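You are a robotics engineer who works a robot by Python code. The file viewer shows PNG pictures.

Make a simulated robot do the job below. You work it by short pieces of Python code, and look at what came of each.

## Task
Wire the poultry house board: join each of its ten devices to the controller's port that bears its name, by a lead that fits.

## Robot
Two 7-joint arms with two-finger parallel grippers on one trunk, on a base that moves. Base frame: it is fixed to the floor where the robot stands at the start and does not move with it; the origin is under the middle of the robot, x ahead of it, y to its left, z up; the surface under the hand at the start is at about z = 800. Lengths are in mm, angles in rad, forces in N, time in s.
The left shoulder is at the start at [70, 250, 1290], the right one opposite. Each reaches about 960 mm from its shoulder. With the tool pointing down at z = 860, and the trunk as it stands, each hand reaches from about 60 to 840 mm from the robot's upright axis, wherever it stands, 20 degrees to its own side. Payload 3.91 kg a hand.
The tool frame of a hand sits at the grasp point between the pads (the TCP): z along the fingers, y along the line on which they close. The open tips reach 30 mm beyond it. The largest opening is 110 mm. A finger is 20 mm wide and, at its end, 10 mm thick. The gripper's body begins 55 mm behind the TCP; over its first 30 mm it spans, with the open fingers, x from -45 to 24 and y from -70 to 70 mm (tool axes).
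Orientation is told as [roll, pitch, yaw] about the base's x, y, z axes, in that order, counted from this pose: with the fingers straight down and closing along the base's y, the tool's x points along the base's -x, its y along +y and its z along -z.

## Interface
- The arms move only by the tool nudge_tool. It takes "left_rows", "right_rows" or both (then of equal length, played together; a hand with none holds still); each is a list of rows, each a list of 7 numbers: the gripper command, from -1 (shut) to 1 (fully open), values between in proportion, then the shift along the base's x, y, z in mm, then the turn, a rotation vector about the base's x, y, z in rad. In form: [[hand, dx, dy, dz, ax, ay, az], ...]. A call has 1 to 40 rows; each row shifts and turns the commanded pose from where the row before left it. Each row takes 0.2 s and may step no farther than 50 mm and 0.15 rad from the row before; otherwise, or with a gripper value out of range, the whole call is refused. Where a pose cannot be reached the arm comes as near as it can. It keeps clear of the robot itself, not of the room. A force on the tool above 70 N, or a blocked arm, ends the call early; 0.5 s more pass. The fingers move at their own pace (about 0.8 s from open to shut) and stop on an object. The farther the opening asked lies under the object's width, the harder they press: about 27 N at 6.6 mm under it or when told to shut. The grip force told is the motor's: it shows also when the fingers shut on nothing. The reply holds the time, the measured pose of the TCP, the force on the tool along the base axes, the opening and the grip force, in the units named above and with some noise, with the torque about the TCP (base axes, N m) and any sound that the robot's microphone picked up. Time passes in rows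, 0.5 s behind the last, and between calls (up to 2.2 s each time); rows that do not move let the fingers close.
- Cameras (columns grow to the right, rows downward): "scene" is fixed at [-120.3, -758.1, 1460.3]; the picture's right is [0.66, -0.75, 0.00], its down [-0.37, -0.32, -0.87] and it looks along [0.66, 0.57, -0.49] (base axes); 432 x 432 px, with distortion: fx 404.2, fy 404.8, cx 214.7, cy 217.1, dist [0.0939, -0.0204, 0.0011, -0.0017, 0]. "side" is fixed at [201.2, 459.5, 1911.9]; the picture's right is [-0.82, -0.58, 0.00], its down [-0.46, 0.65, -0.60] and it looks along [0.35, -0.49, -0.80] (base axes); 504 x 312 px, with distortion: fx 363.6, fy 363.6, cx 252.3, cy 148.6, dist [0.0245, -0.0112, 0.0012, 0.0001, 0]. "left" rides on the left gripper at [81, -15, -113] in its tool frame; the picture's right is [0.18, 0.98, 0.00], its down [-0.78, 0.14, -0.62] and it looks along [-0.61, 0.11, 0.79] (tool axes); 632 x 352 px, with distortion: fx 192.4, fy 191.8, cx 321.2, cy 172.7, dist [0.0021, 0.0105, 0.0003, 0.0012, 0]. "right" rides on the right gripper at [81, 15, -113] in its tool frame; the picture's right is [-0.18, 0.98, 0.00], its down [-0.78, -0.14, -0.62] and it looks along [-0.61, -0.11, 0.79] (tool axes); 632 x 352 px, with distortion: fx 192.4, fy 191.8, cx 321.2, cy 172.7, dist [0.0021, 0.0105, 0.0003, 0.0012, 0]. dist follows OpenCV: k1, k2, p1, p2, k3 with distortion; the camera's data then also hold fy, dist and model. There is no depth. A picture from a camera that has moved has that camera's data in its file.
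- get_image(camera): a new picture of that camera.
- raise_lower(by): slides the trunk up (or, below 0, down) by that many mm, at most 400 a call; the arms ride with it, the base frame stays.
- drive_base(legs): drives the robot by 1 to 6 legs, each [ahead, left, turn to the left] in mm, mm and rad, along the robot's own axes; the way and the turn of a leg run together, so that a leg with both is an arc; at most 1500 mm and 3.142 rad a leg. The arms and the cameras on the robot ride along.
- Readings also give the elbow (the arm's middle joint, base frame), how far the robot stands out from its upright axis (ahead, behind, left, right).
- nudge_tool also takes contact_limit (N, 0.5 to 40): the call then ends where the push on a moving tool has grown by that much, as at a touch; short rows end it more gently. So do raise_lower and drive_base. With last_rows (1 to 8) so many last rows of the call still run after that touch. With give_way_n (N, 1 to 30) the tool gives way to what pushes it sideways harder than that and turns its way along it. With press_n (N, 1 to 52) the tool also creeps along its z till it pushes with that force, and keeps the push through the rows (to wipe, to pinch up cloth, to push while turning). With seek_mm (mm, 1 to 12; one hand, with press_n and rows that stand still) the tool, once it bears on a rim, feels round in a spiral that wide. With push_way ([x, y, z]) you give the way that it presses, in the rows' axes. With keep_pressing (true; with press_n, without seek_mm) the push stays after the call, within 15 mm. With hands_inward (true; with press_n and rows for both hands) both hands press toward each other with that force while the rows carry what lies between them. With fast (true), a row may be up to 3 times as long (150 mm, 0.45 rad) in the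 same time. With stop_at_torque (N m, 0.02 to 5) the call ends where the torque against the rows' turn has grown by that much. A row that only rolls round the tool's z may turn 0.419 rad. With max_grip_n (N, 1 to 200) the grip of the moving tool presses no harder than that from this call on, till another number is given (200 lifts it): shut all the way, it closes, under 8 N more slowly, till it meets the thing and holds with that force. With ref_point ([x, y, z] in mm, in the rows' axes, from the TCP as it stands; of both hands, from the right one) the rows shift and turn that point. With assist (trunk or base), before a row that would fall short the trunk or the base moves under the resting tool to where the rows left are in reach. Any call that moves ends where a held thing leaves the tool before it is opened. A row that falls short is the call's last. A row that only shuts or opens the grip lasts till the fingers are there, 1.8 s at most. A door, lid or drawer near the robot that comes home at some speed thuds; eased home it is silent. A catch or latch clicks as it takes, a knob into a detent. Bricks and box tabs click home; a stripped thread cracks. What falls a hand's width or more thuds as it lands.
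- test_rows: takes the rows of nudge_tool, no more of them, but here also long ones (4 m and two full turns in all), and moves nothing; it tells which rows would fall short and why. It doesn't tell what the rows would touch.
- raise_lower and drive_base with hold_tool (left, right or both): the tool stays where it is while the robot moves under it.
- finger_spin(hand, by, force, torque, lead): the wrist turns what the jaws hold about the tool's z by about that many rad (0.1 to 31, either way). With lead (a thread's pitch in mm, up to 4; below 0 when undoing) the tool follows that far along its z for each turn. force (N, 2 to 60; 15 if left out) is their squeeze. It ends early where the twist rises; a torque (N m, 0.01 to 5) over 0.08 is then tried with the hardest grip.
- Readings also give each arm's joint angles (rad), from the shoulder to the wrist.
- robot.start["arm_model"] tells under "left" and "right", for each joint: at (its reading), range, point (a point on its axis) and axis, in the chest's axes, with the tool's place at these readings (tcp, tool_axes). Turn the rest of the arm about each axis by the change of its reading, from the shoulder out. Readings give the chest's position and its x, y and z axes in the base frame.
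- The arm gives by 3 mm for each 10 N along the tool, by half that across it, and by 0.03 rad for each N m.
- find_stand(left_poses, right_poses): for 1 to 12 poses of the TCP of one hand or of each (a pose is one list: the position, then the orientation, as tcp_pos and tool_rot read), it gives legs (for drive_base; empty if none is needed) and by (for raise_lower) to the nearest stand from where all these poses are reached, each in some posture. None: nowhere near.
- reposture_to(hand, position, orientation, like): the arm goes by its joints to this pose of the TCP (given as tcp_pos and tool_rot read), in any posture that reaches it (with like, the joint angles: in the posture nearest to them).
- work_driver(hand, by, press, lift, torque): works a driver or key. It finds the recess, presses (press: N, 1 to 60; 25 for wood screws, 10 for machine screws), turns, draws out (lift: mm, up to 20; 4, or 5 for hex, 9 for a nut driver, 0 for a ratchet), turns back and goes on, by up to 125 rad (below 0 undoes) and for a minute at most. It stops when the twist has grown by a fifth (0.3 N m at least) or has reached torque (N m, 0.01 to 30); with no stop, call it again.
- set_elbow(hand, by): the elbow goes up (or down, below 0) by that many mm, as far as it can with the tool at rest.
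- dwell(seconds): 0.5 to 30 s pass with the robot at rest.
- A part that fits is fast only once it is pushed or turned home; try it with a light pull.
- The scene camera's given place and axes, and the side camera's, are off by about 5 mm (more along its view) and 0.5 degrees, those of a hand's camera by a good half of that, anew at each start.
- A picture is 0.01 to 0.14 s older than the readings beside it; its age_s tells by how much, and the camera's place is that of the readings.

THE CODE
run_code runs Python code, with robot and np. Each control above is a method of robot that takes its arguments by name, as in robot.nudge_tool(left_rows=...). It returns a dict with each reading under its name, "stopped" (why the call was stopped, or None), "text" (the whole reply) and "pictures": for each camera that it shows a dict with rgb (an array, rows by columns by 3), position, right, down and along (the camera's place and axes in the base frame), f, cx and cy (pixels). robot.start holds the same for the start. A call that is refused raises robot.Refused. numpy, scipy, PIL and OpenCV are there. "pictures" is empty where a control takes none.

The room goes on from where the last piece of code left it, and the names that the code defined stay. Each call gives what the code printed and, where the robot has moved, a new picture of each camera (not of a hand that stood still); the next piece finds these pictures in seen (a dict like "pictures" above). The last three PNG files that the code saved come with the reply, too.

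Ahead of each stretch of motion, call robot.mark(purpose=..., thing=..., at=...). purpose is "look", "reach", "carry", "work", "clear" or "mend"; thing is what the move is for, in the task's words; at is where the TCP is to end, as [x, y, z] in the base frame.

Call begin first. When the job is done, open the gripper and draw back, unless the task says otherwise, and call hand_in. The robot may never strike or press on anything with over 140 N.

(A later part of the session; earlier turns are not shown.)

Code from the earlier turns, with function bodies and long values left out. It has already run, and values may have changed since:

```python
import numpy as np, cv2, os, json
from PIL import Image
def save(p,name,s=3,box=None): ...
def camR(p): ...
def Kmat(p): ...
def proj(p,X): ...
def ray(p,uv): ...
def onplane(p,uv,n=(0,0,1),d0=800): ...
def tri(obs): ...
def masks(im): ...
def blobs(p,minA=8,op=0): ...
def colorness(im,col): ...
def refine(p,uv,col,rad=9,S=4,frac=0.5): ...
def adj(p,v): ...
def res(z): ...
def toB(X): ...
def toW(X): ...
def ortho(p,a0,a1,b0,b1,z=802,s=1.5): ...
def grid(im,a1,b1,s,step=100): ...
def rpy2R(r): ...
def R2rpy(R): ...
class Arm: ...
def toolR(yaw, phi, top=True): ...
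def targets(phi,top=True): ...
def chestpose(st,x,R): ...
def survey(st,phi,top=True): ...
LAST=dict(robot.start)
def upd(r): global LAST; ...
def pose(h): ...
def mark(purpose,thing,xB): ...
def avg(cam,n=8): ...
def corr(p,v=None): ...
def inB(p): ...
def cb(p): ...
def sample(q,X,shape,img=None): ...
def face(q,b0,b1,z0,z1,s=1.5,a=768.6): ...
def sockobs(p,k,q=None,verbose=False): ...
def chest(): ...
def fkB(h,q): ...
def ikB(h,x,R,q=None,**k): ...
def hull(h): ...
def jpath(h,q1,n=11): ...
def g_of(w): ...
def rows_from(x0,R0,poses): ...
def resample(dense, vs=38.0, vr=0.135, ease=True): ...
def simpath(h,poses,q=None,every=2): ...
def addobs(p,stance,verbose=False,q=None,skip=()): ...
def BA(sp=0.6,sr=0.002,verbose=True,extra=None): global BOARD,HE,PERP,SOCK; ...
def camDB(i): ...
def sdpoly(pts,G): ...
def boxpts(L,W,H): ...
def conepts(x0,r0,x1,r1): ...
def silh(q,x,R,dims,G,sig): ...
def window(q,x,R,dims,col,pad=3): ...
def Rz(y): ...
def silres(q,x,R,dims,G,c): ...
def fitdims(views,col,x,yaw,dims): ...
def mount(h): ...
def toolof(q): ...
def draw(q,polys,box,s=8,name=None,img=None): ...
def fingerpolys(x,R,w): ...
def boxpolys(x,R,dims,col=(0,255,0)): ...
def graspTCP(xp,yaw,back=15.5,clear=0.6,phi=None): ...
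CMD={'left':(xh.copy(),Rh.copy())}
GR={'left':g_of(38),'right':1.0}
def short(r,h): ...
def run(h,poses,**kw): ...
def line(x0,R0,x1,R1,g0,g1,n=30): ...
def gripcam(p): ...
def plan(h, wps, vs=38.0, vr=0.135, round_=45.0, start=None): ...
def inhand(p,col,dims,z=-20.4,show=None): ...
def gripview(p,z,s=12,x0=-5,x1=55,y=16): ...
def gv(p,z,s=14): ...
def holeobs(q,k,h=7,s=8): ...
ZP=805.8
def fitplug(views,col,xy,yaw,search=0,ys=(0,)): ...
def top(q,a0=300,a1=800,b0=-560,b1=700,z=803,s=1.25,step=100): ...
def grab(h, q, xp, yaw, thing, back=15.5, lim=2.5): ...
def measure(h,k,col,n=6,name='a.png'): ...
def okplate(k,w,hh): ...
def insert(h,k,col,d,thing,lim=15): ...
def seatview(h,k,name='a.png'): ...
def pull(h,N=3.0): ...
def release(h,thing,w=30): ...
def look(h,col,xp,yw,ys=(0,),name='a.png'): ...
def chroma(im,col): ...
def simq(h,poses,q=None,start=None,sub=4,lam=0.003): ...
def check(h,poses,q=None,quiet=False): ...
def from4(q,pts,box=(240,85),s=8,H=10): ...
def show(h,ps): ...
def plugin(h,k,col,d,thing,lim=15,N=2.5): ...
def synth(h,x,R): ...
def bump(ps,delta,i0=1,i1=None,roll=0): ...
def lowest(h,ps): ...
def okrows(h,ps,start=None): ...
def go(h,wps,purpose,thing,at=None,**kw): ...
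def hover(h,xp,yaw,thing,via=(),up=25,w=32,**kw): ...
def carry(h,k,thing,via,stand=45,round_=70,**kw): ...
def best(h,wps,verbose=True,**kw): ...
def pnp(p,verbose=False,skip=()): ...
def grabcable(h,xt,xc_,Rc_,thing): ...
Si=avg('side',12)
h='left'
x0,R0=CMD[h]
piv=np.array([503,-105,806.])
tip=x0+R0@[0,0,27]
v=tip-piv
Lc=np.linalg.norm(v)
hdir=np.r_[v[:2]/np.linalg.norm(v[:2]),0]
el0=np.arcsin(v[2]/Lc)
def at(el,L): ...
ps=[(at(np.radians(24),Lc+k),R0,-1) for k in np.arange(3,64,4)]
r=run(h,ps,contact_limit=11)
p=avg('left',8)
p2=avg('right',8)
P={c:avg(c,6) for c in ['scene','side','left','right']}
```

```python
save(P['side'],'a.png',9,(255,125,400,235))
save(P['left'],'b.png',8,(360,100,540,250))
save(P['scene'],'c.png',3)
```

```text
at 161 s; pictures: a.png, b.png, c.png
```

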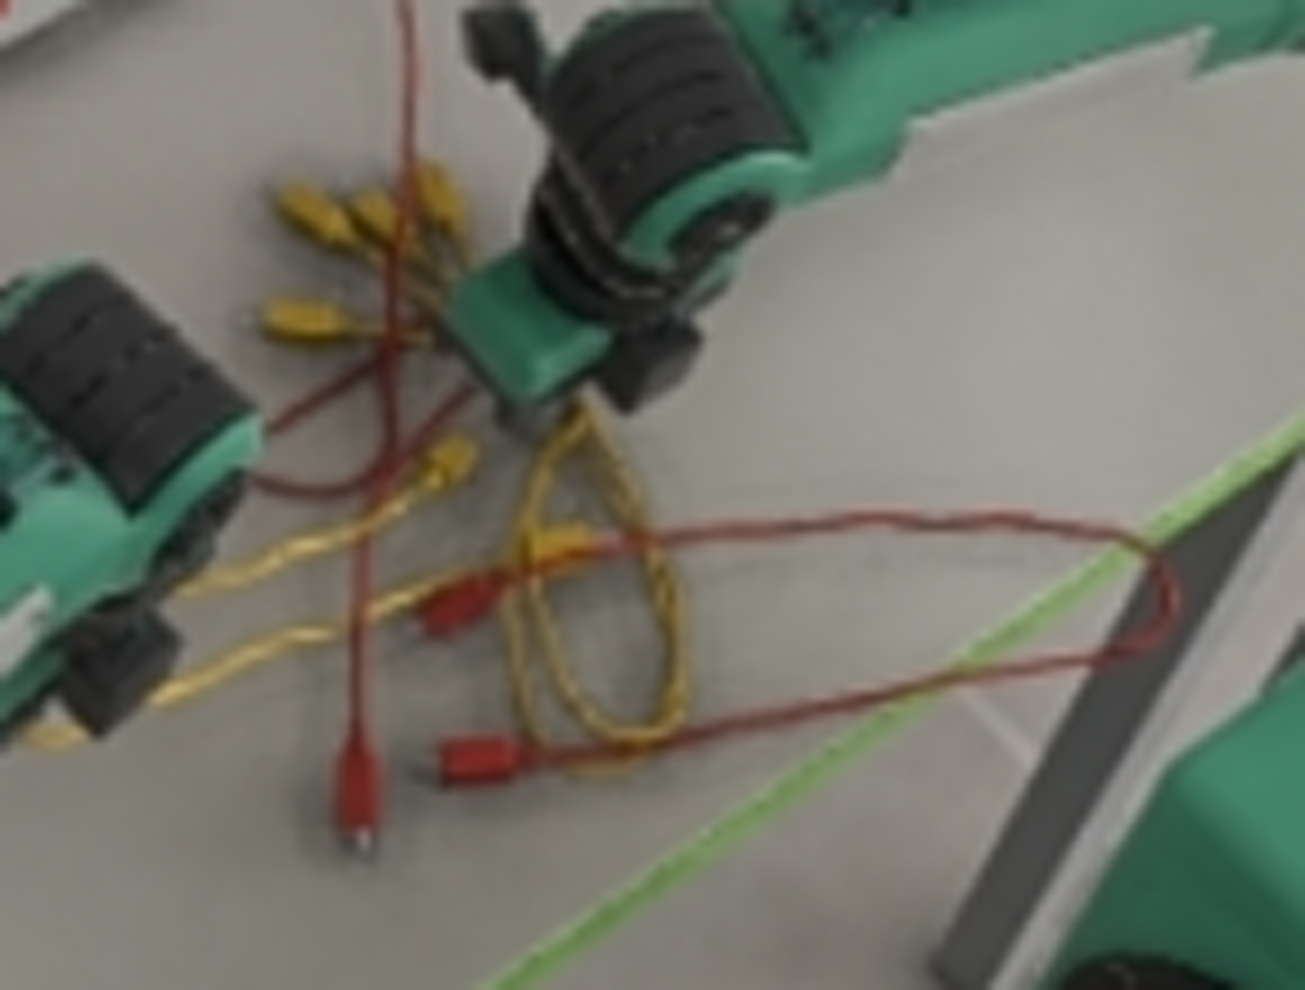

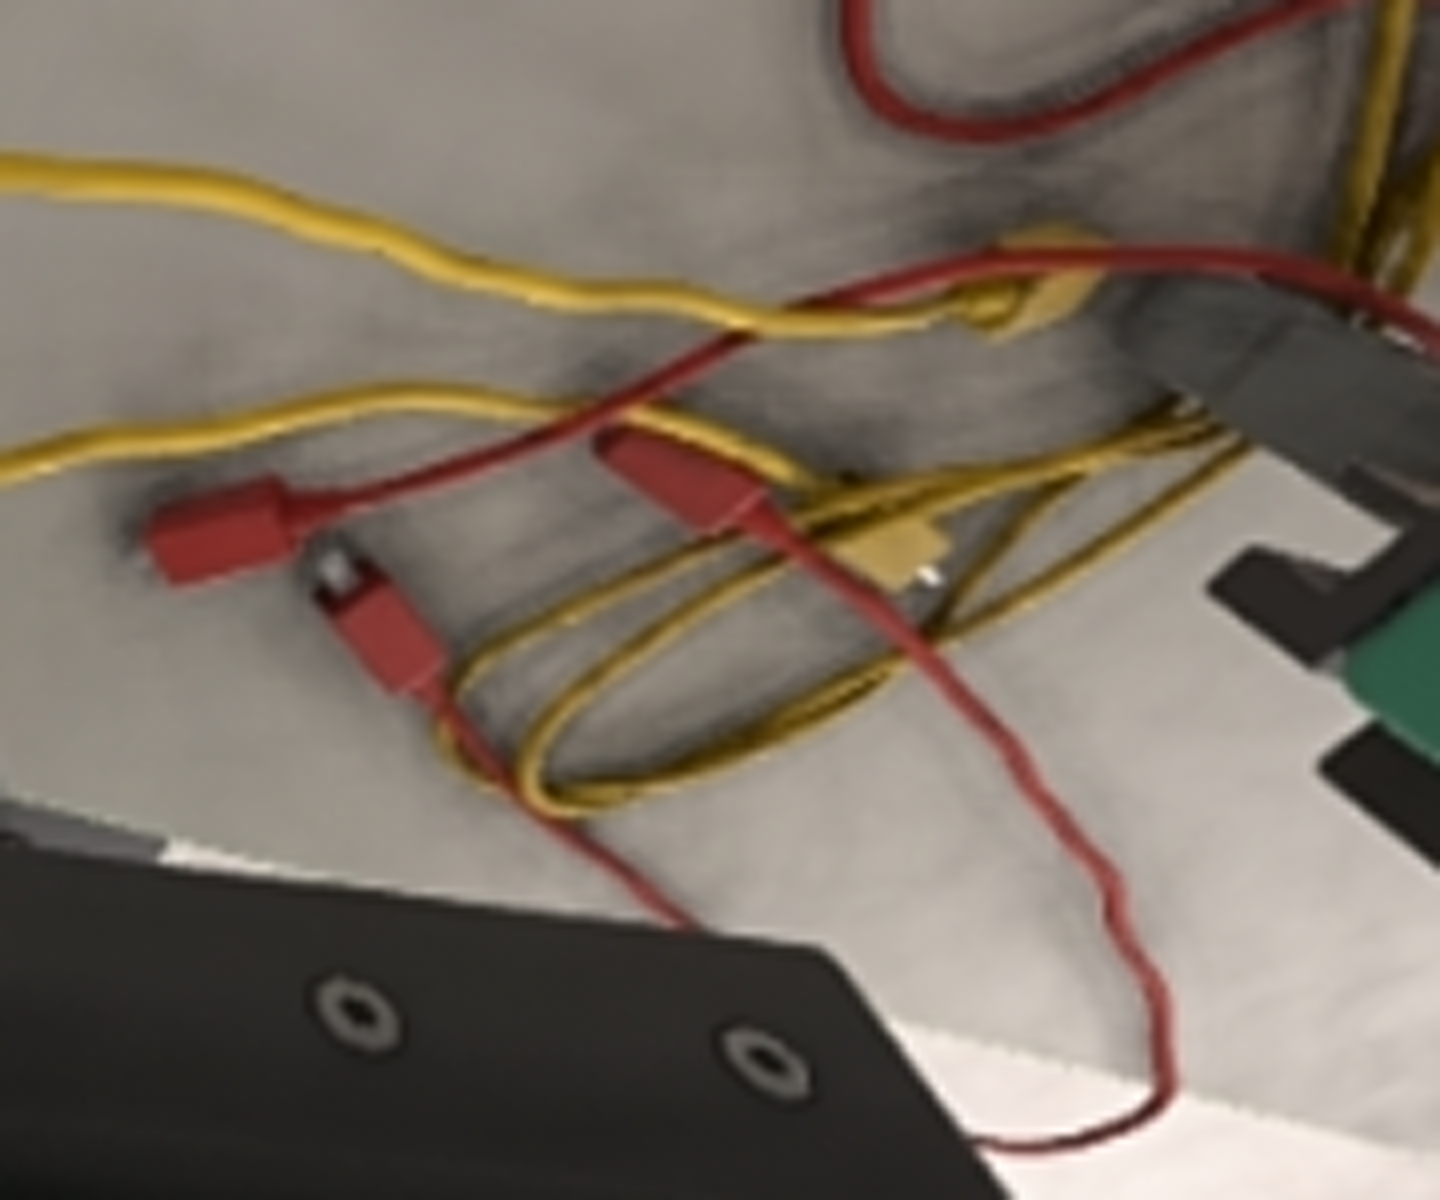

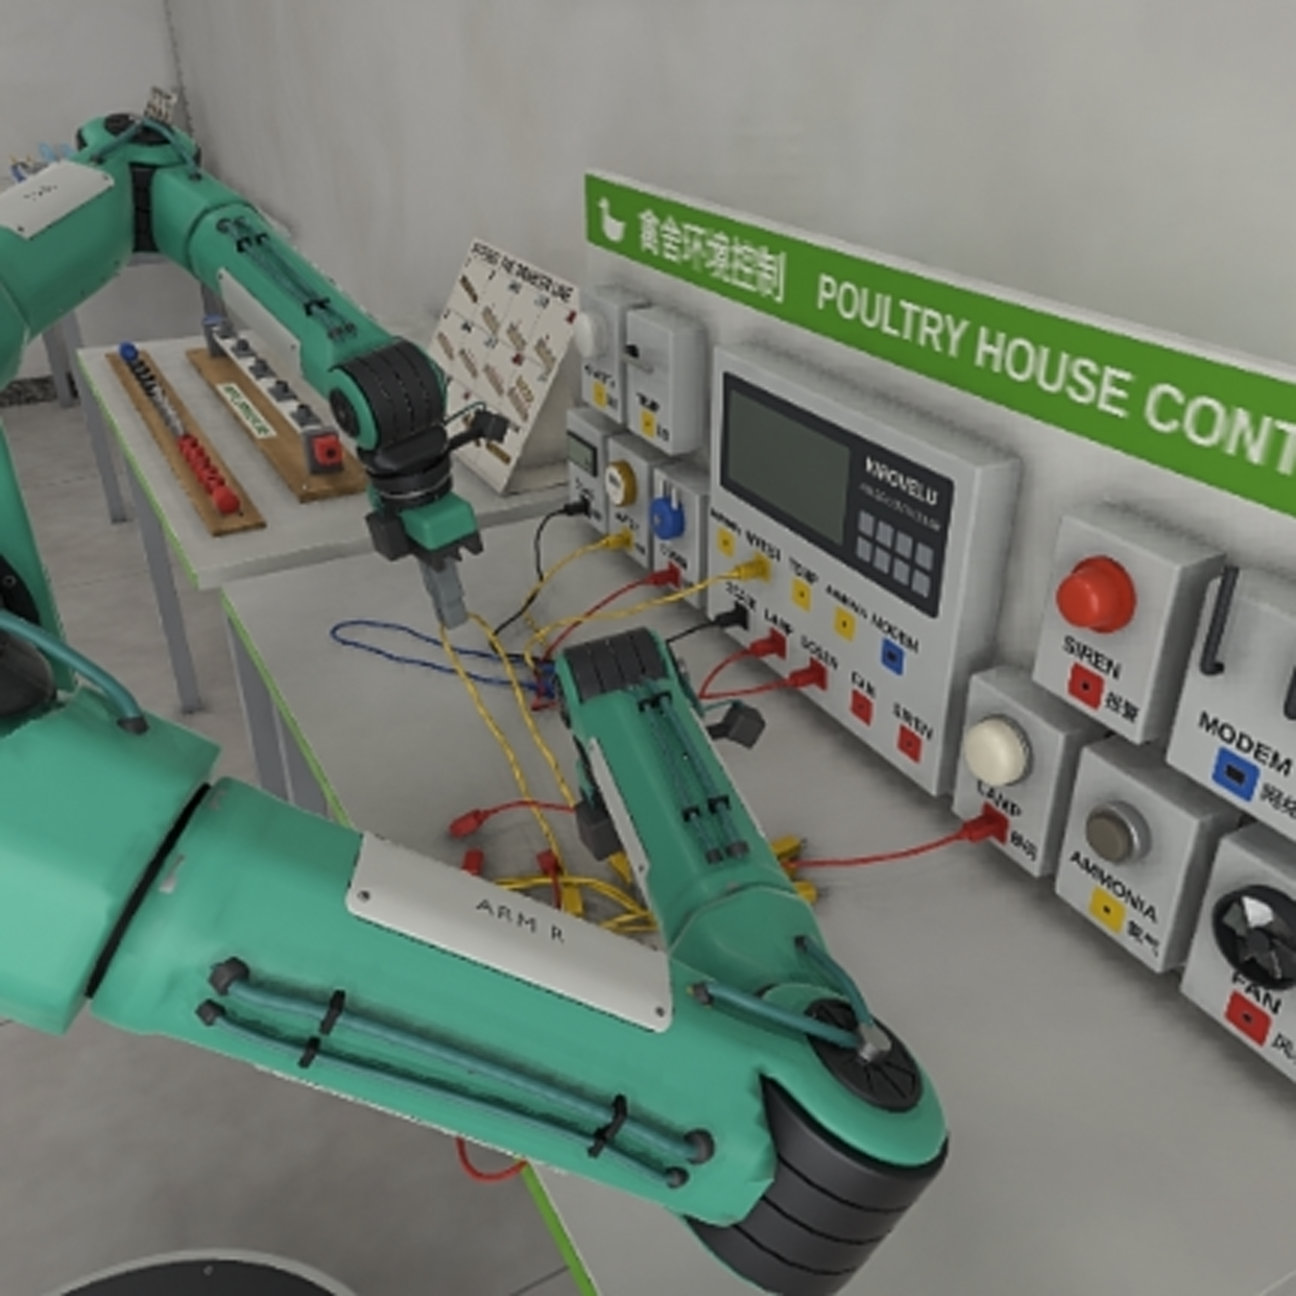

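```python
h='left'; Rl=CMD[h][1]; print(CMD[h][0], GR)
ps=plan(h,[(np.array([452,150,1062.]),Rl,None),(np.array([450,112,1135.]),Rl,None)],vs=20)
if check(h,ps):
    mark('work','yellow lead',ps[-1][0]); r=run(h,ps,contact_limit=4)
P={c:avg(c,6) for c in ['scene','side','left','right']}
save(P['side'],'a.png',7,(235,105,410,245))
save(P['left'],'b.png',4,(250,60,560,280))
save(P['scene'],'c.png',6,(110,160,300,340))
```

```text
[454.531 194.521 967.653] {'left': -1, 'right': -1}
rows 11 min margin 0.20 max err 0.0 max dq 0.05 elbow z min 1276 end q [ 2.13  0.74 -1.83  2.23  1.8  -1.43 -1.56] elbow [ 342.  468. 1366.] | every row is in reach
t 168.9 stop None | tcp [ 449.7  110.4 1134.9] F [ 0.4  0.  -0.4] w 3.0 gf 26.9 q [ 2.14  0.74 -1.83  2.24  1.81 -1.43 -1.57] elb [ 335.  466. 1367.]
at 169 s; pictures: scene, left, side, a.png, b.png, c.png
```

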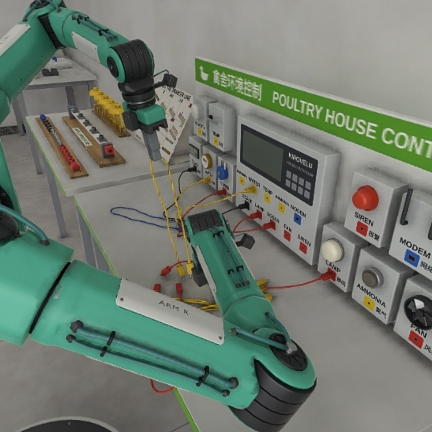

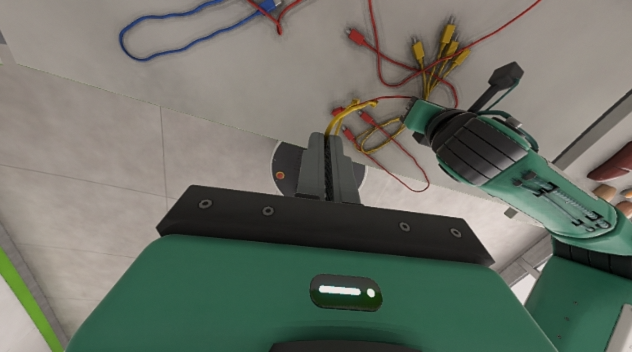

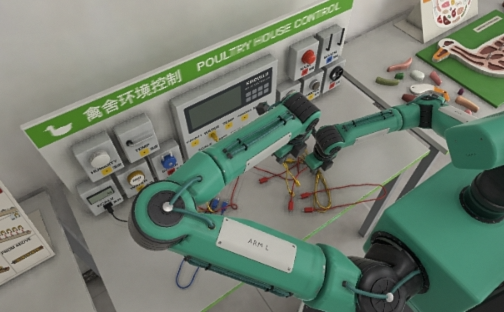

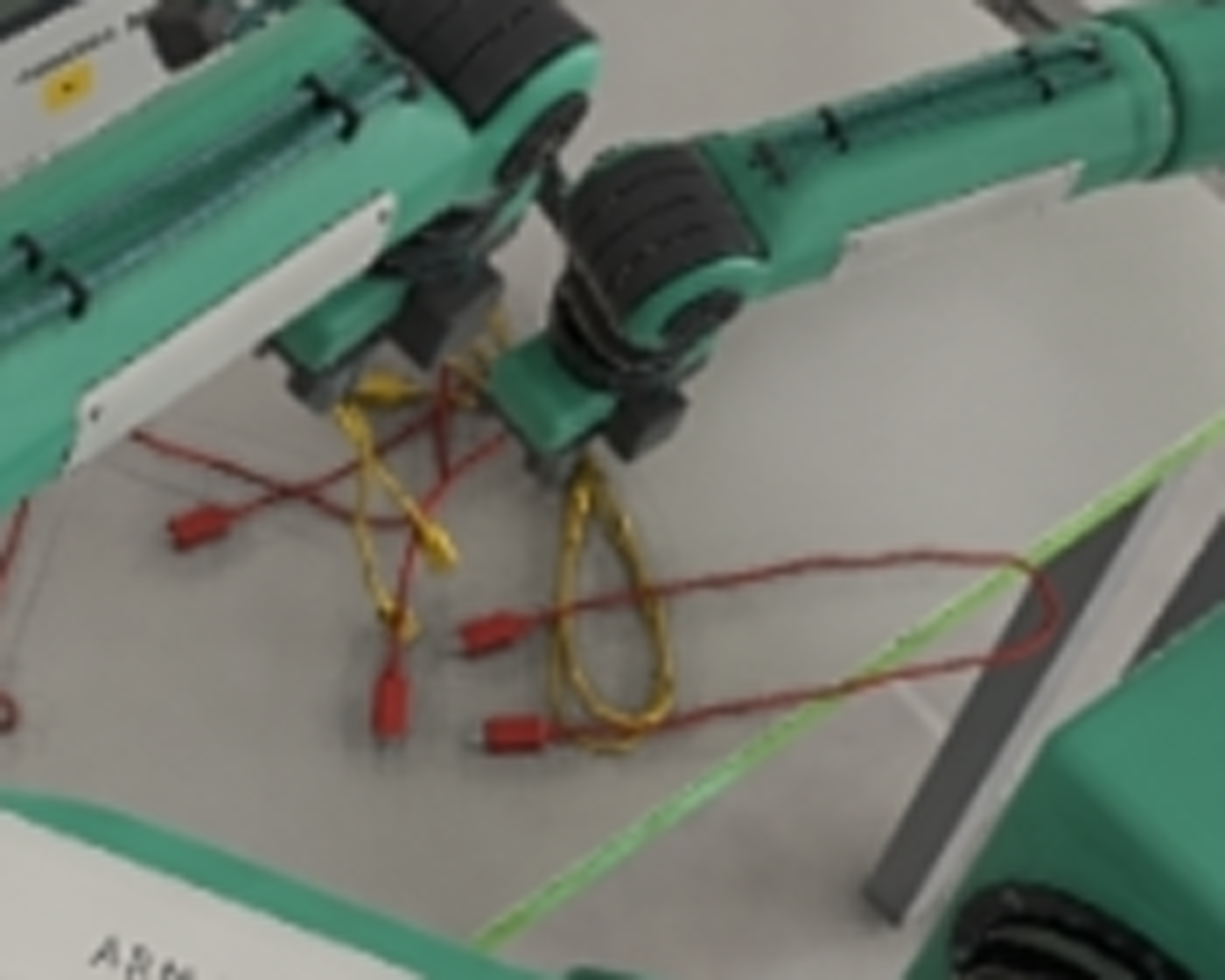

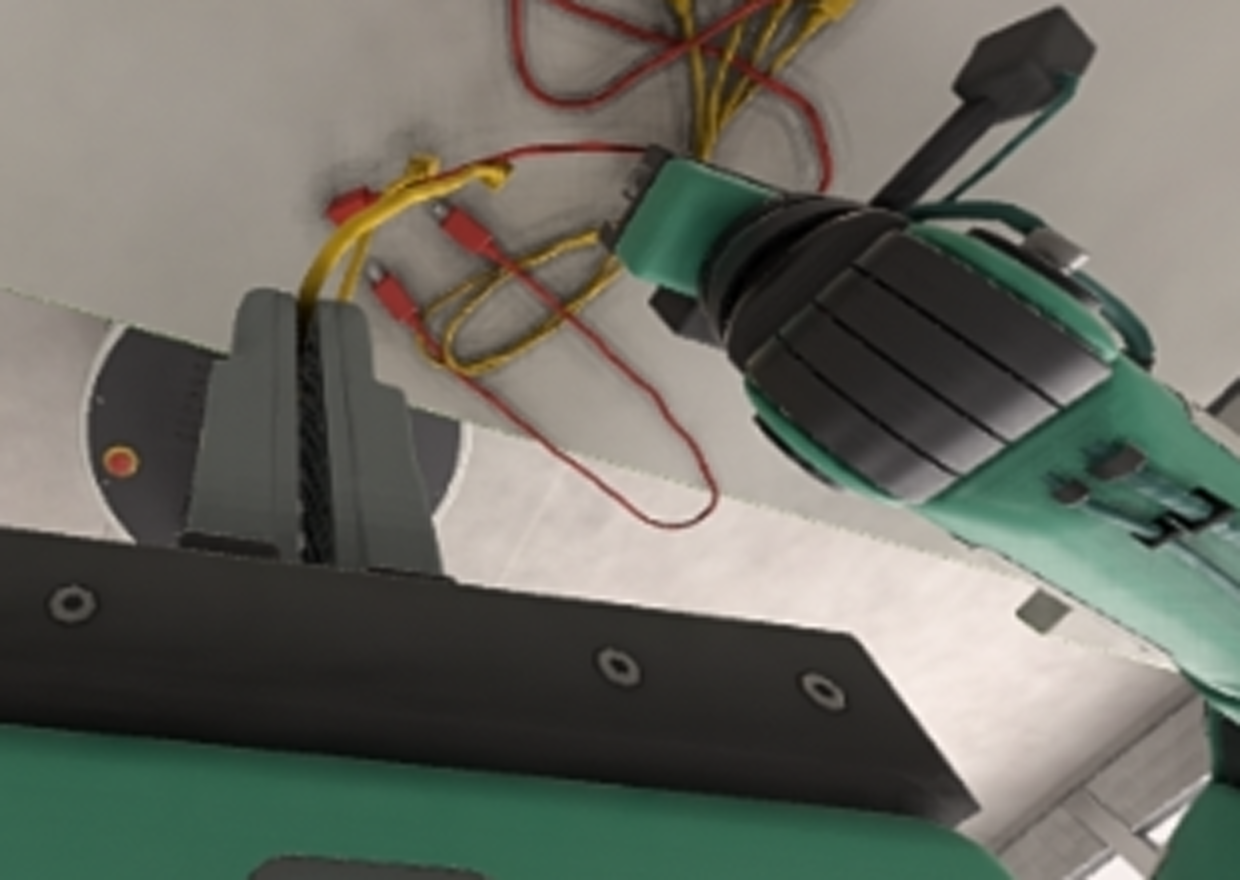

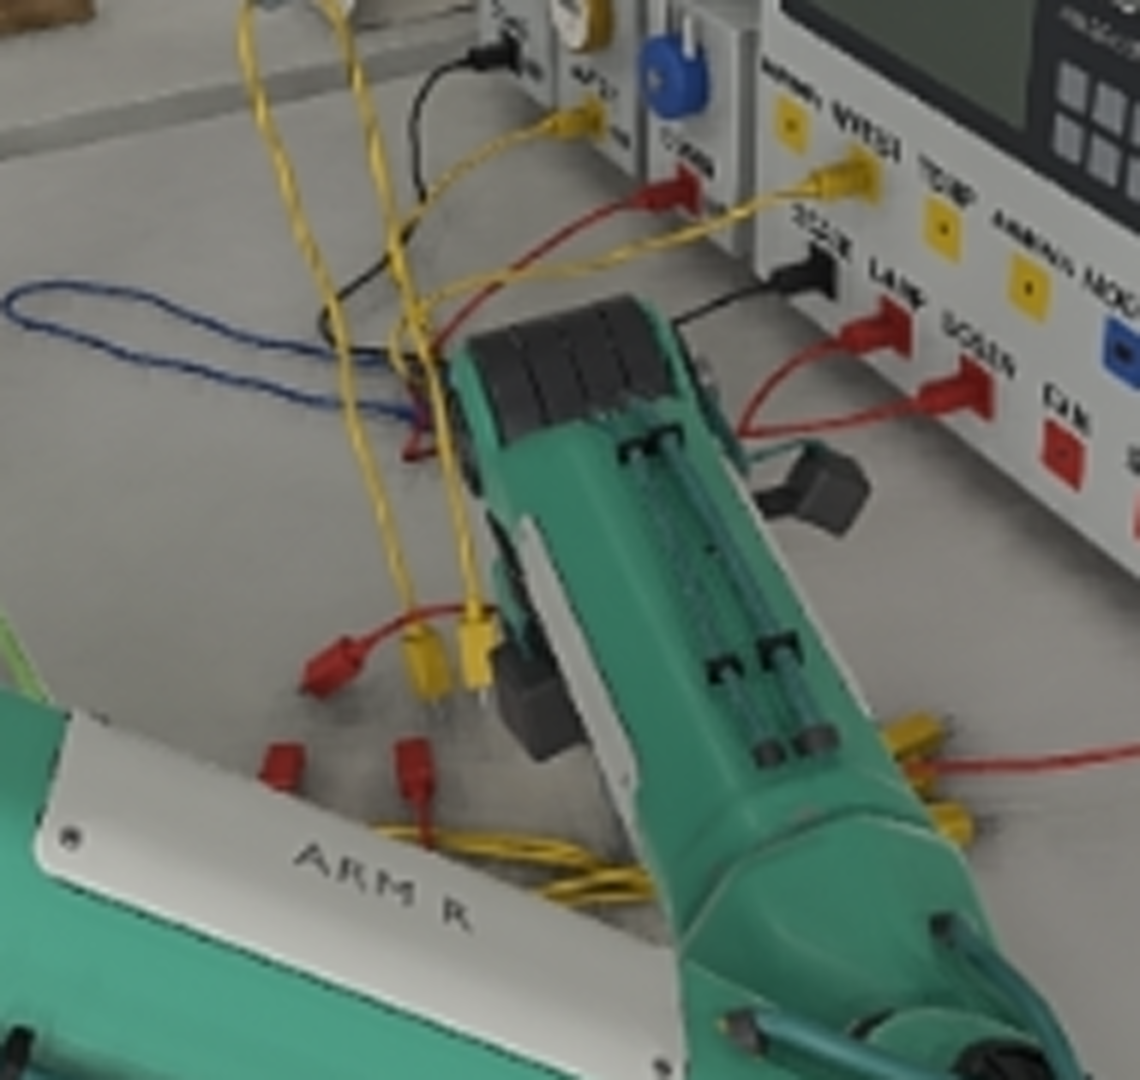

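```python
ps=plan(h,[(np.array([450,135,1185.]),Rl,None),(np.array([450,205,1195.]),Rl,None)],vs=25)
if check(h,ps):
    mark('carry','yellow lead',ps[-1][0]); r=run(h,ps)
P={c:avg(c,6) for c in ['scene','side','left','right']}
save(P['side'],'a.png',7,(235,105,410,245))
save(P['left'],'b.png',4,(250,60,560,280))
save(P['scene'],'c.png',6,(90,130,280,320))
```

```text
rows 7 min margin 0.29 max err 0.0 max dq 0.06 elbow z min 1349 end q [ 2.25  1.   -1.8   2.21  1.89 -1.6  -1.82] elbow [ 264.  536. 1349.] | every row is in reach
t 171.3 stop None | tcp [ 450.   204.7 1194.5] F [ 0.7 -0.1 -0.4] w 3.0 gf 27.2 q [ 2.24  1.   -1.79  2.21  1.89 -1.6  -1.82] elb [ 262.  533. 1349.]
at 172 s; pictures: scene, left, side, a.png, b.png, c.png
```

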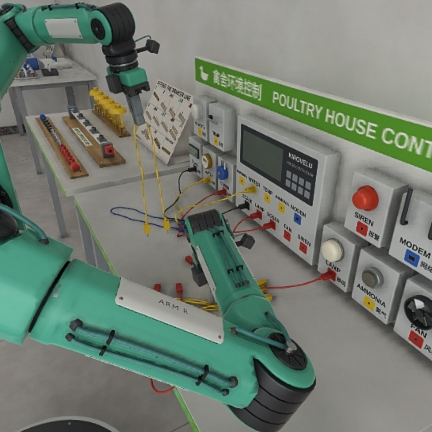

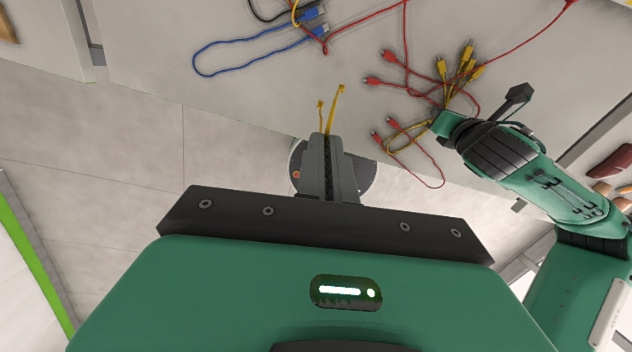

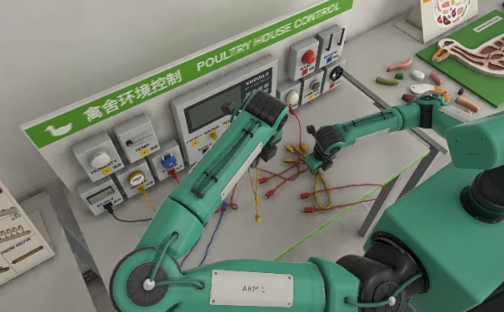

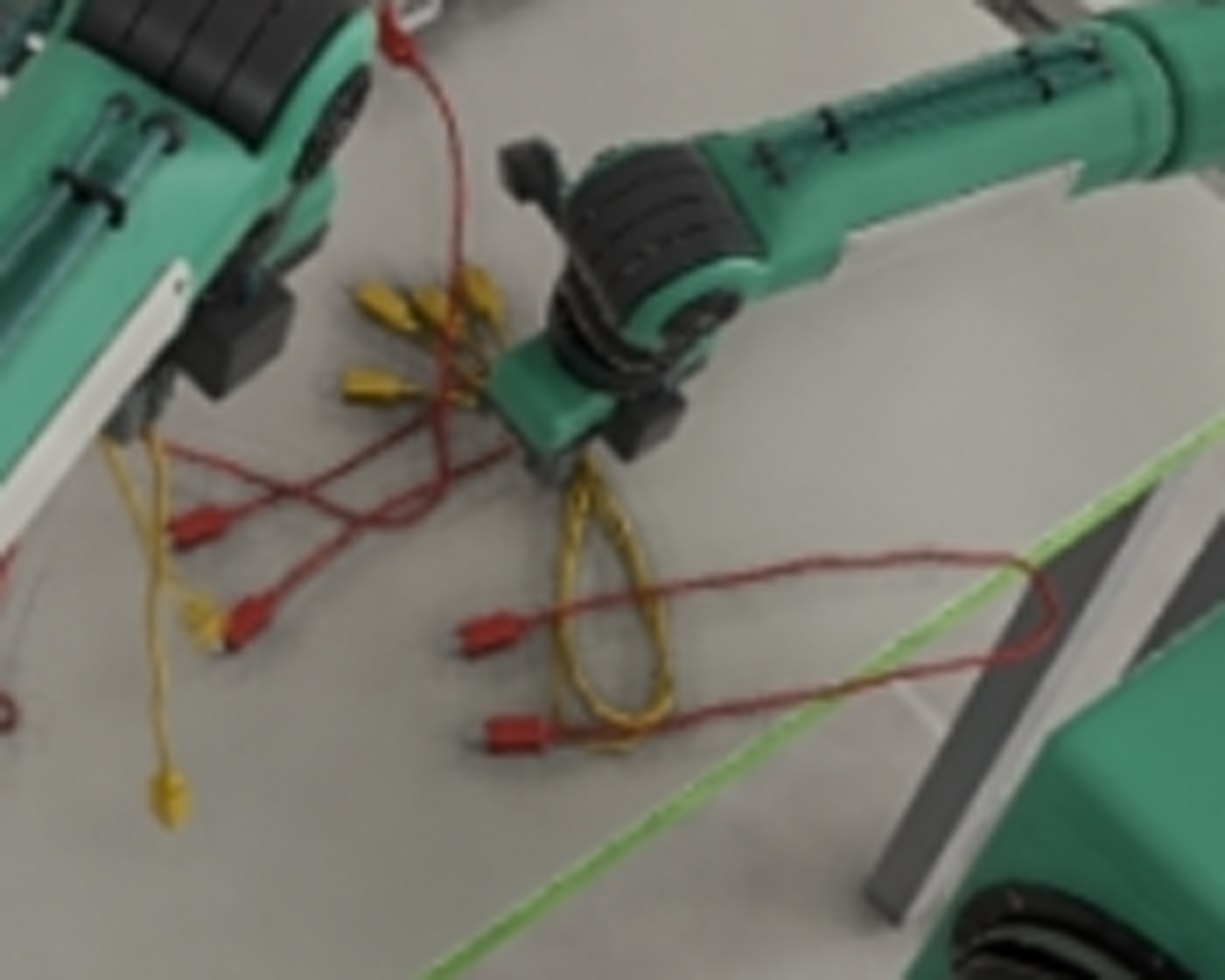

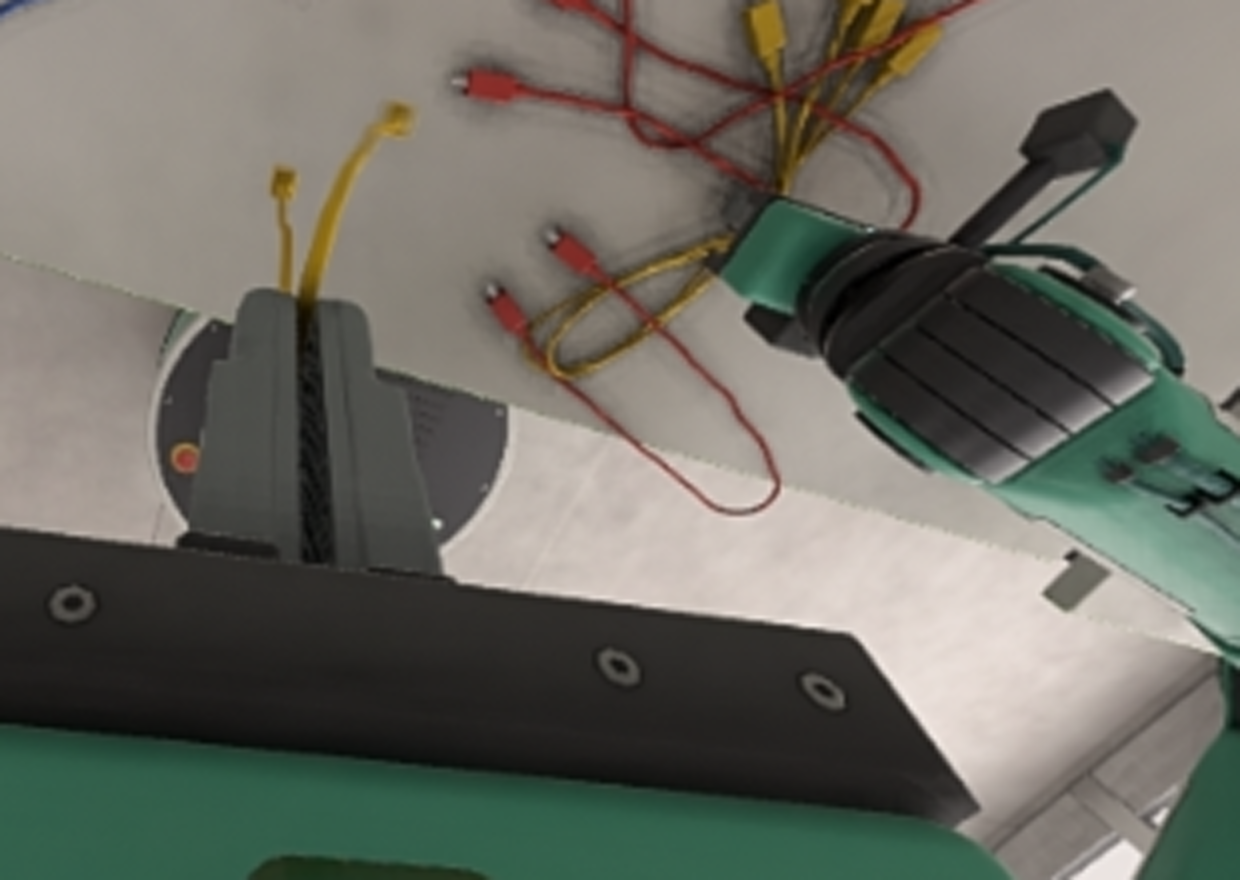

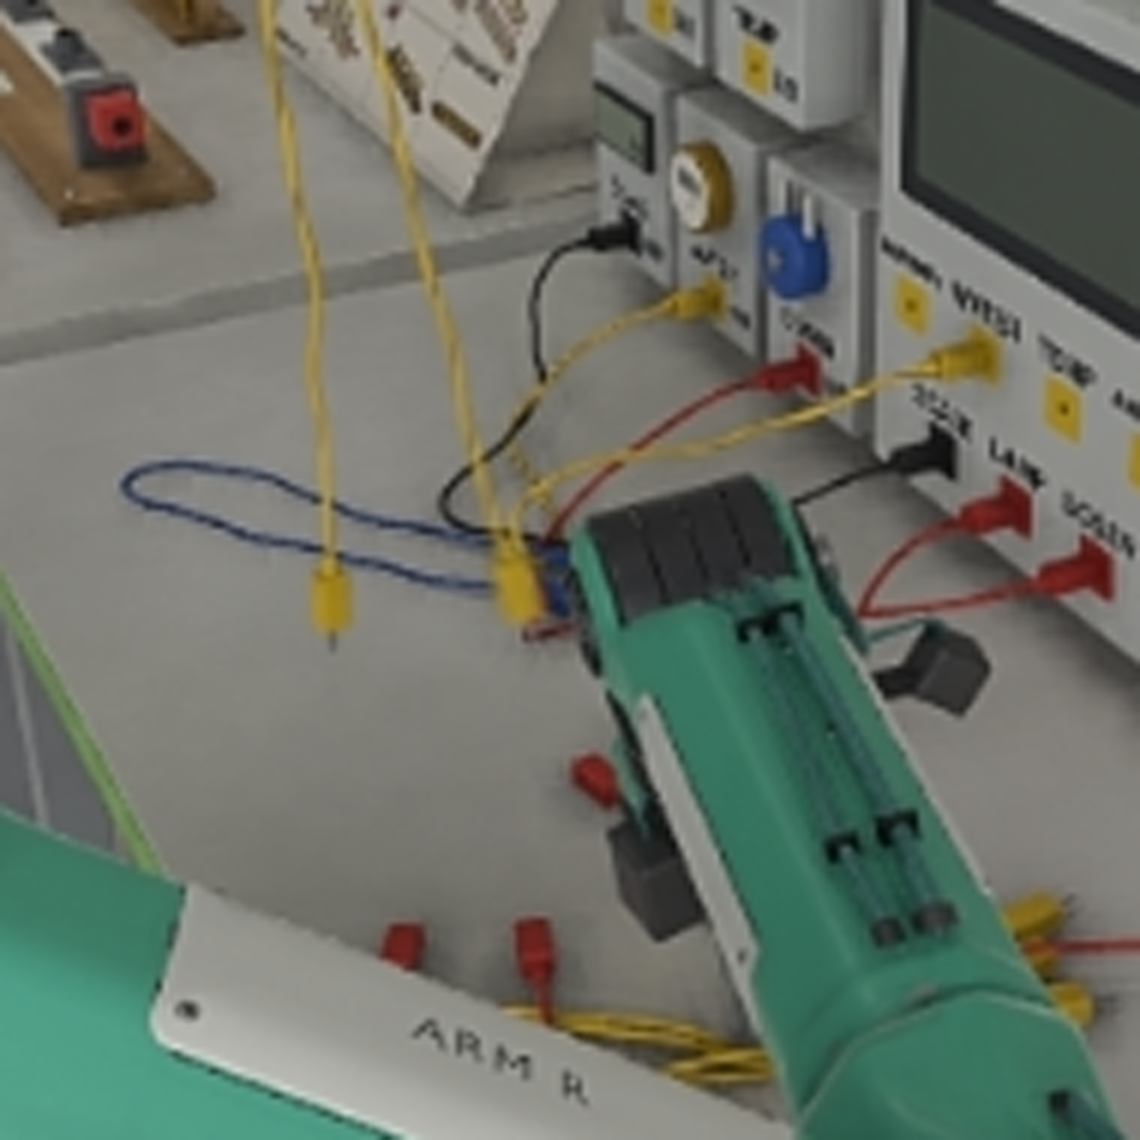

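```python
q=cb(P['left'])
Image.fromarray(top(q,300,790,-330,600,s=1.6,step=50)).save('a.png')
save(P['left'],'b.png',8,(180,0,360,90))
qs=cb(P['side'])
Image.fromarray(top(qs,250,790,-560,600,s=1.3,step=50)).save('c.png')
```

```text
at 172 s; pictures: a.png, b.png, c.png
```

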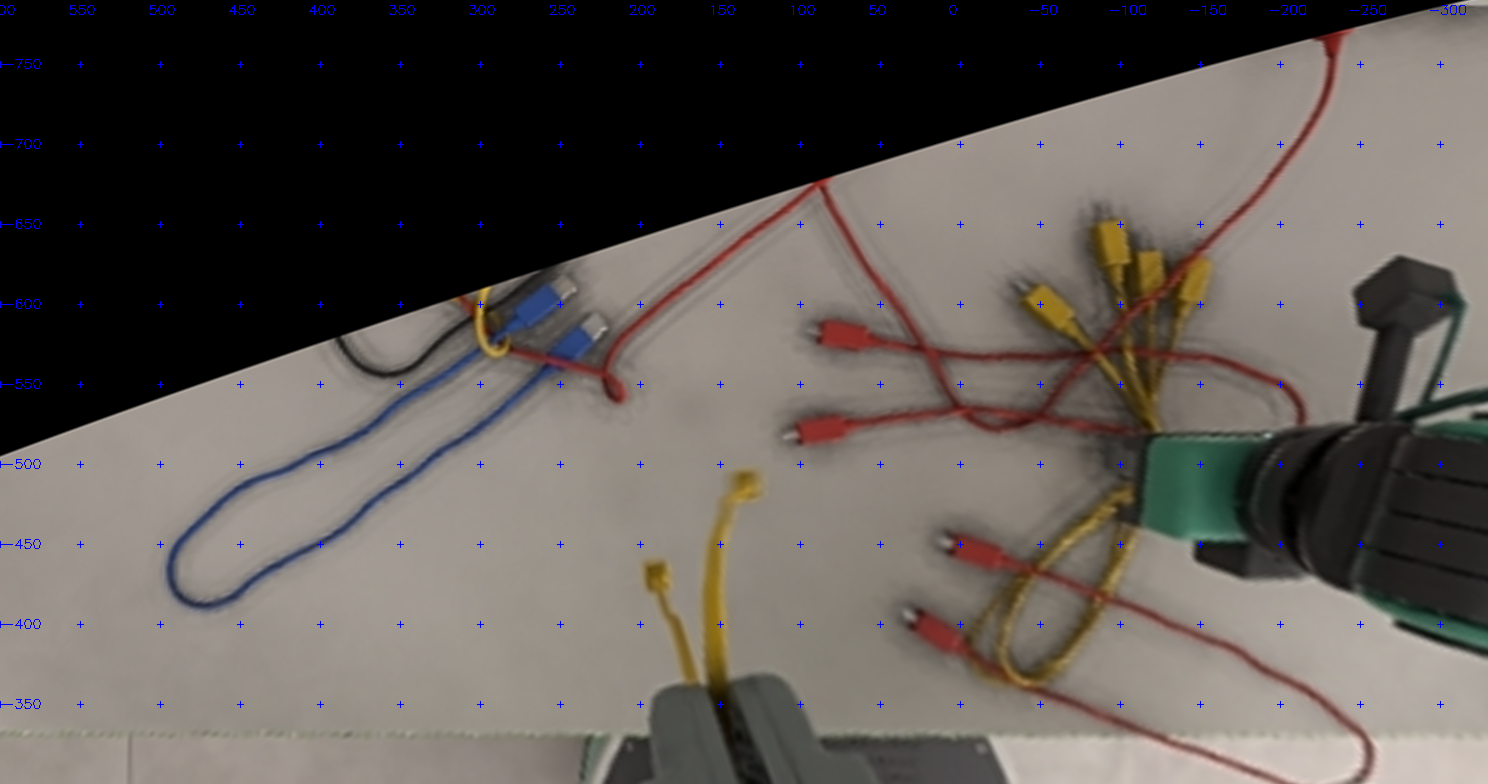

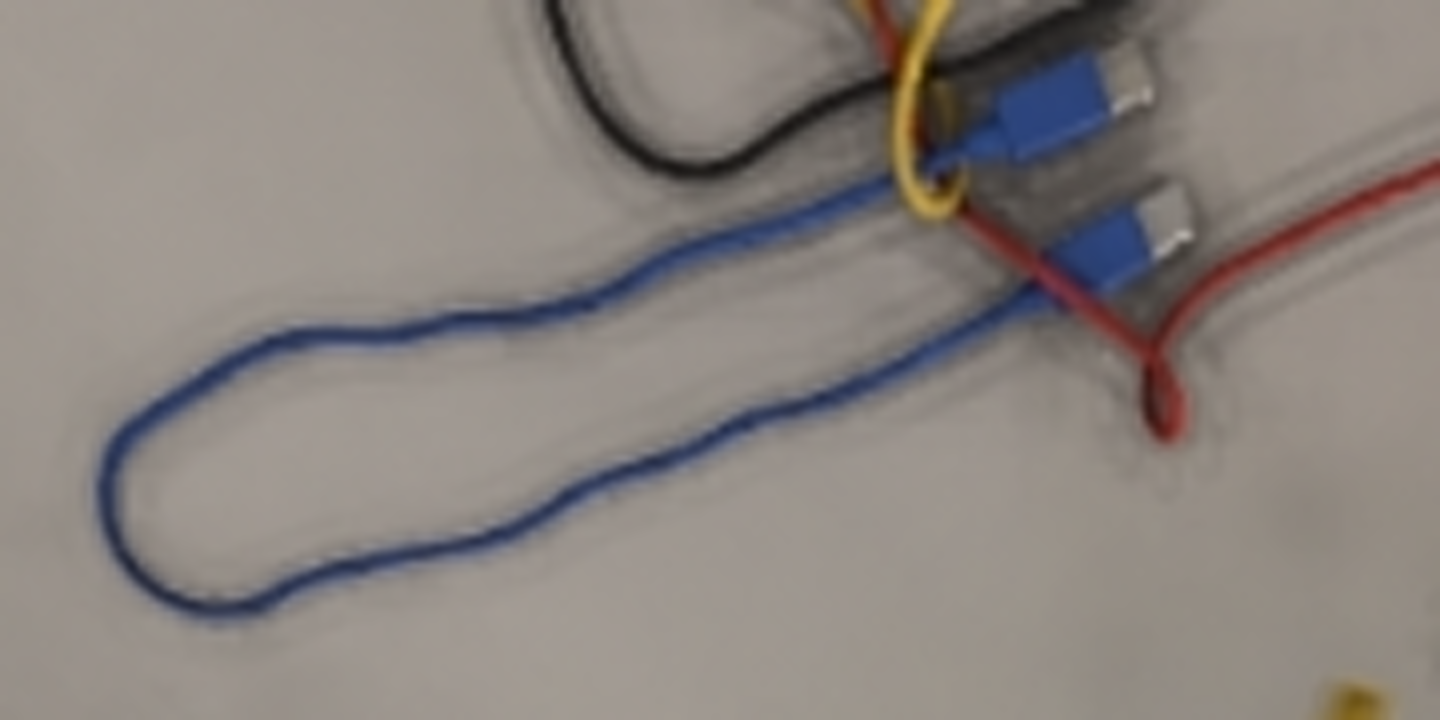

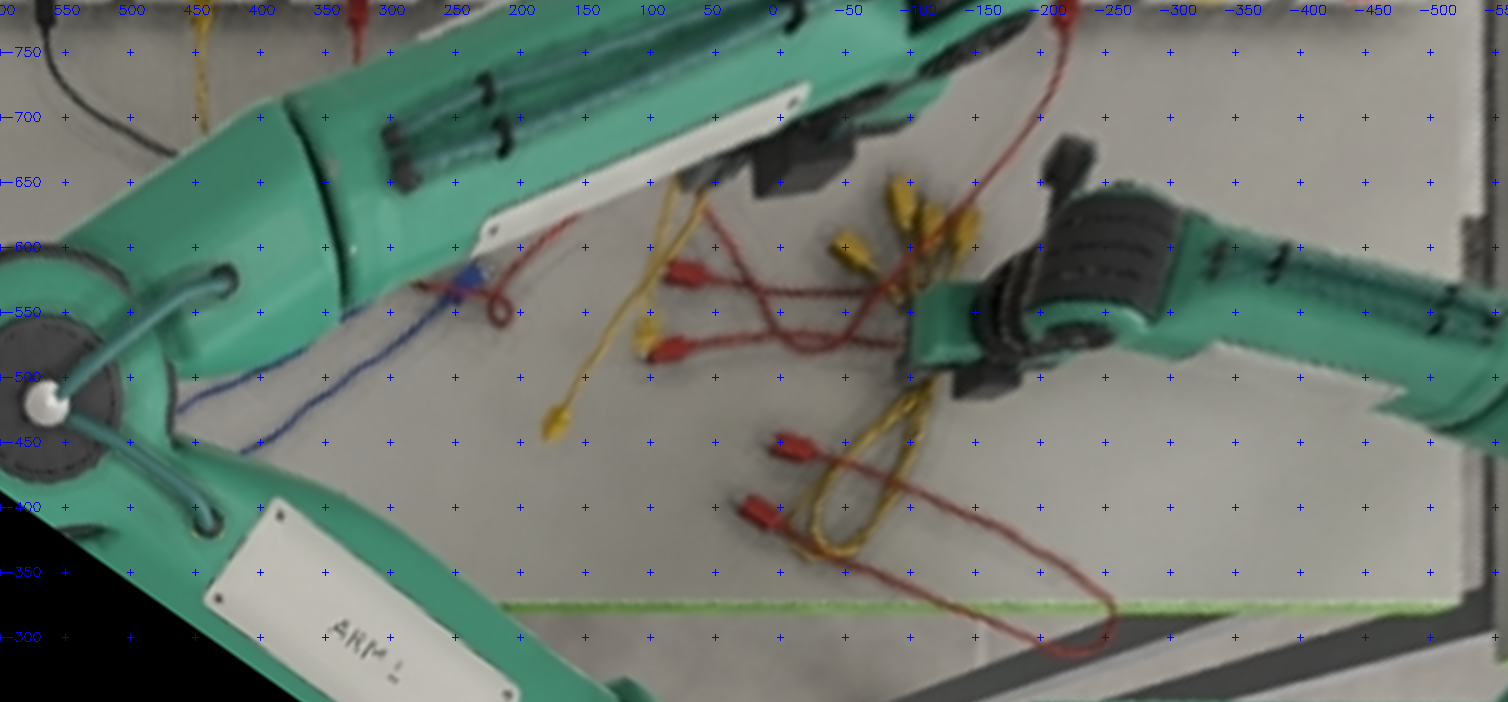

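```python
ql=cb(P['left']); qs=cb(P['side']); qc=cb(P['scene'])
Ya=tri([(ql,(250+398/4,60+120/4)),(qs,(235+203/7,105+622/7)),(qc,(90+518/6,130+592/6))]); Yb=tri([(ql,(250+284/4,60+183/4)),(qs,(235+170/7,105+798/7)),(qc,(90+332/6,130+600/6))])
print(Ya.round(),Yb.round())
lay=plan(h,[(np.array([425,170,1140.]),None,None),(np.array([410,300,1030.]),None,None),(np.array([388,415,880.]),Rl,None),(np.array([386,420,836.]),Rl,None)],vs=34)
o=simq(h,lay); print(o[-1][0].round(2),min(v[4] for v in o),max(v[1] for v in o))
for yaw in (-60,-75,-90,-105):
  for xp in ([465,110,ZP],[412,160,ZP]):
    xg,Rg=graspTCP(xp,np.radians(yaw))
    ps=plan(h,[(lay[-1][0]+[0,0,45],None,None),(xg+[0,0,25],Rg,0)],start=(lay[-1][0],Rl,0))
    o2=simq(h,ps,q=o[-1][0],start=(lay[-1][0],Rl))
    print(yaw,xp[:2],'q',o2[-1][0].round(2),'mg %.2f'%min(v[4] for v in o2),'err %.1f'%max(v[2] for v in o2),'dq %.2f'%max(v[1] for v in o2),'elb',o2[-1][3].round())
```

```text
[496. 138. 885.] [437. 193. 870.]
[ 1.75  1.59 -2.33  2.2   1.05 -1.01 -2.23] 0.09220906041895294 0.08891072550414392
-60 [465, 110] q [ 1.33  1.15 -2.1   2.2   0.   -0.19 -2.05] mg 0.14 err 0.0 dq 0.14 elb [ 252.  569. 1152.]
-60 [412, 160] q [ 1.31  1.35 -2.16  2.28 -0.09 -0.1  -2.1 ] mg 0.11 err 0.0 dq 0.19 elb [ 177.  599. 1168.]
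-75 [465, 110] q [ 1.7   0.98 -2.52  2.08  0.74  0.15 -2.78] mg 0.05 err 0.0 dq 0.15 elb [ 312.  538. 1220.]
-75 [412, 160] q [-1.15 -0.4  -2.57  0.03 -2.86 -2.01  3.  ] mg 0.00 err 1005.4 dq 5.45 elb [-263.   49. 1073.]
-90 [465, 110] q [ 0.14  0.72 -0.35  1.95  1.57 -1.28 -3.  ] mg 0.00 err 12.8 dq 0.84 elb [141. 470. 905.]
-90 [412, 160] q [-0.11  0.67 -0.06  2.04  1.57 -1.43 -3.  ] mg 0.00 err 0.2 dq 0.92 elb [ 66. 461. 892.]
-105 [465, 110] q [ 0.23  0.56 -0.29  1.81  1.57 -1.63 -3.  ] mg 0.00 err 17.8 dq 0.82 elb [177. 420. 877.]
-105 [412, 160] q [ 0.04  0.56 -0.07  1.93  1.57 -1.75 -3.  ] mg 0.00 err 0.8 dq 1.00 elb [112. 423. 867.]
at 172 s; pictures: none, as the robot has not moved
```

```python
def trylay(wps,plugs,yaws):
    lay=plan(h,wps,vs=34); o=simq(h,lay); print('lay rows',len(lay),o[-1][0].round(2),'mg %.2f dq %.2f'%(min(v[4] for v in o),max(v[1] for v in o)),'elb',o[-1][3].round())
    for yaw in yaws:
      for xp in plugs:
        xg,Rg=graspTCP(xp,np.radians(yaw)); st=(lay[-1][0],lay[-1][1],0)
        ps=plan(h,[(lay[-1][0]+[0,0,45],None,None),(xg+[0,0,25],Rg,0)],start=st)
        o2=simq(h,ps,q=o[-1][0],start=st[:2])
        print(' ',yaw,xp[:2],'q',o2[-1][0].round(2),'mg %.2f'%min(v[4] for v in o2),'err %.1f'%max(v[2] for v in o2),'dq %.2f'%max(v[1] for v in o2),'elb',o2[-1][3].round())
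    return lay
A=lambda *v:np.array(v,float)
R30=toolR(np.radians(8),np.radians(25))
lay1=trylay([(A(470,185,1140),None,None),(A(410,255,1030),None,None),(A(385,390,880),R30,None),(A(383,395,836),R30,None)],[[510,125,ZP],[455,180,ZP]],(-15,-30,-45,-60))
R2=toolR(np.radians(-40),np.radians(20))
lay2=trylay([(A(600,560,1190),R2,None),(A(610,590,1140),None,None),(A(490,590,1030),None,None),(A(385,590,880),R2,None),(A(380,590,836),R2,None)],[[650,560,ZP],[640,620,ZP]],(15,0,-15))
```

```text
lay rows 15 [ 1.71  1.62 -2.4   2.32  0.58 -0.89 -1.9 ] mg 0.00 dq 0.11 elb [  75.  613. 1190.]
  -15 [510, 125] q [ 1.38  0.84 -2.25  2.3  -0.19 -1.2  -1.24] mg 0.07 err 0.0 dq 0.19 elb [ 352.  497. 1141.]
  -15 [455, 180] q [ 1.38  1.03 -2.38  2.41 -0.38 -1.17 -1.23] mg 0.05 err 0.0 dq 0.23 elb [ 290.  548. 1150.]
  -30 [510, 125] q [ 1.41  0.98 -2.24  2.27 -0.28 -0.83 -1.4 ] mg 0.09 err 0.0 dq 0.16 elb [ 311.  534. 1154.]
  -30 [455, 180] q [ 1.43  1.19 -2.38  2.36 -0.47 -0.76 -1.37] mg 0.08 err 0.0 dq 0.24 elb [ 238.  578. 1169.]
  -45 [510, 125] q [ 1.4   1.08 -2.18  2.19 -0.26 -0.44 -1.59] mg 0.11 err 0.0 dq 0.15 elb [ 278.  557. 1160.]
  -45 [455, 180] q [ 1.42  1.3  -2.28  2.28 -0.46 -0.35 -1.55] mg 0.10 err 0.0 dq 0.19 elb [ 200.  593. 1173.]
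  -60 [510, 125] q [ 1.44  1.1  -2.17  2.08  0.04 -0.09 -2.01] mg 0.13 err 0.0 dq 0.18 elb [ 272.  561. 1169.]
  -60 [455, 180] q [ 1.48  1.31 -2.27  2.17  0.14 -0.   -2.25] mg 0.13 err 0.0 dq 0.20 elb [ 197.  594. 1181.]
lay rows 26 [ 2.17  1.95 -2.45  1.75  1.57 -1.07 -3.  ] mg 0.00 dq 0.36 elb [ -24.  590. 1116.]
  15 [650, 560] q [ 1.61  1.32 -2.3   1.67 -0.01 -0.51 -1.24] mg 0.00 err 0.8 dq 0.75 elb [ 193.  596. 1196.]
  15 [640, 620] q [ 1.56  1.39 -2.23  1.56 -0.03 -0.36 -1.27] mg 0.00 err 3.3 dq 0.94 elb [ 168.  603. 1192.]
  0 [650, 560] q [ 1.08  1.41 -1.66  1.58  0.17 -0.17 -1.72] mg 0.00 err 129.6 dq 0.91 elb [ 153.  604. 1164.]
  0 [640, 620] q [ 2.96  2.19 -2.57  1.47  1.47 -0.62 -3.  ] mg 0.00 err 185.2 dq 0.16 elb [ 57. 546. 984.]
  -15 [650, 560] q [ 2.97  2.31 -2.57  1.44  1.52 -0.82 -3.  ] mg 0.00 err 147.2 dq 0.19 elb [ 51. 516. 945.]
  -15 [640, 620] q [ 2.97  2.3  -2.57  1.3   1.55 -0.89 -3.  ] mg 0.00 err 126.0 dq 0.20 elb [ 51. 519. 948.]
at 172 s; pictures: none, as the robot has not moved
```

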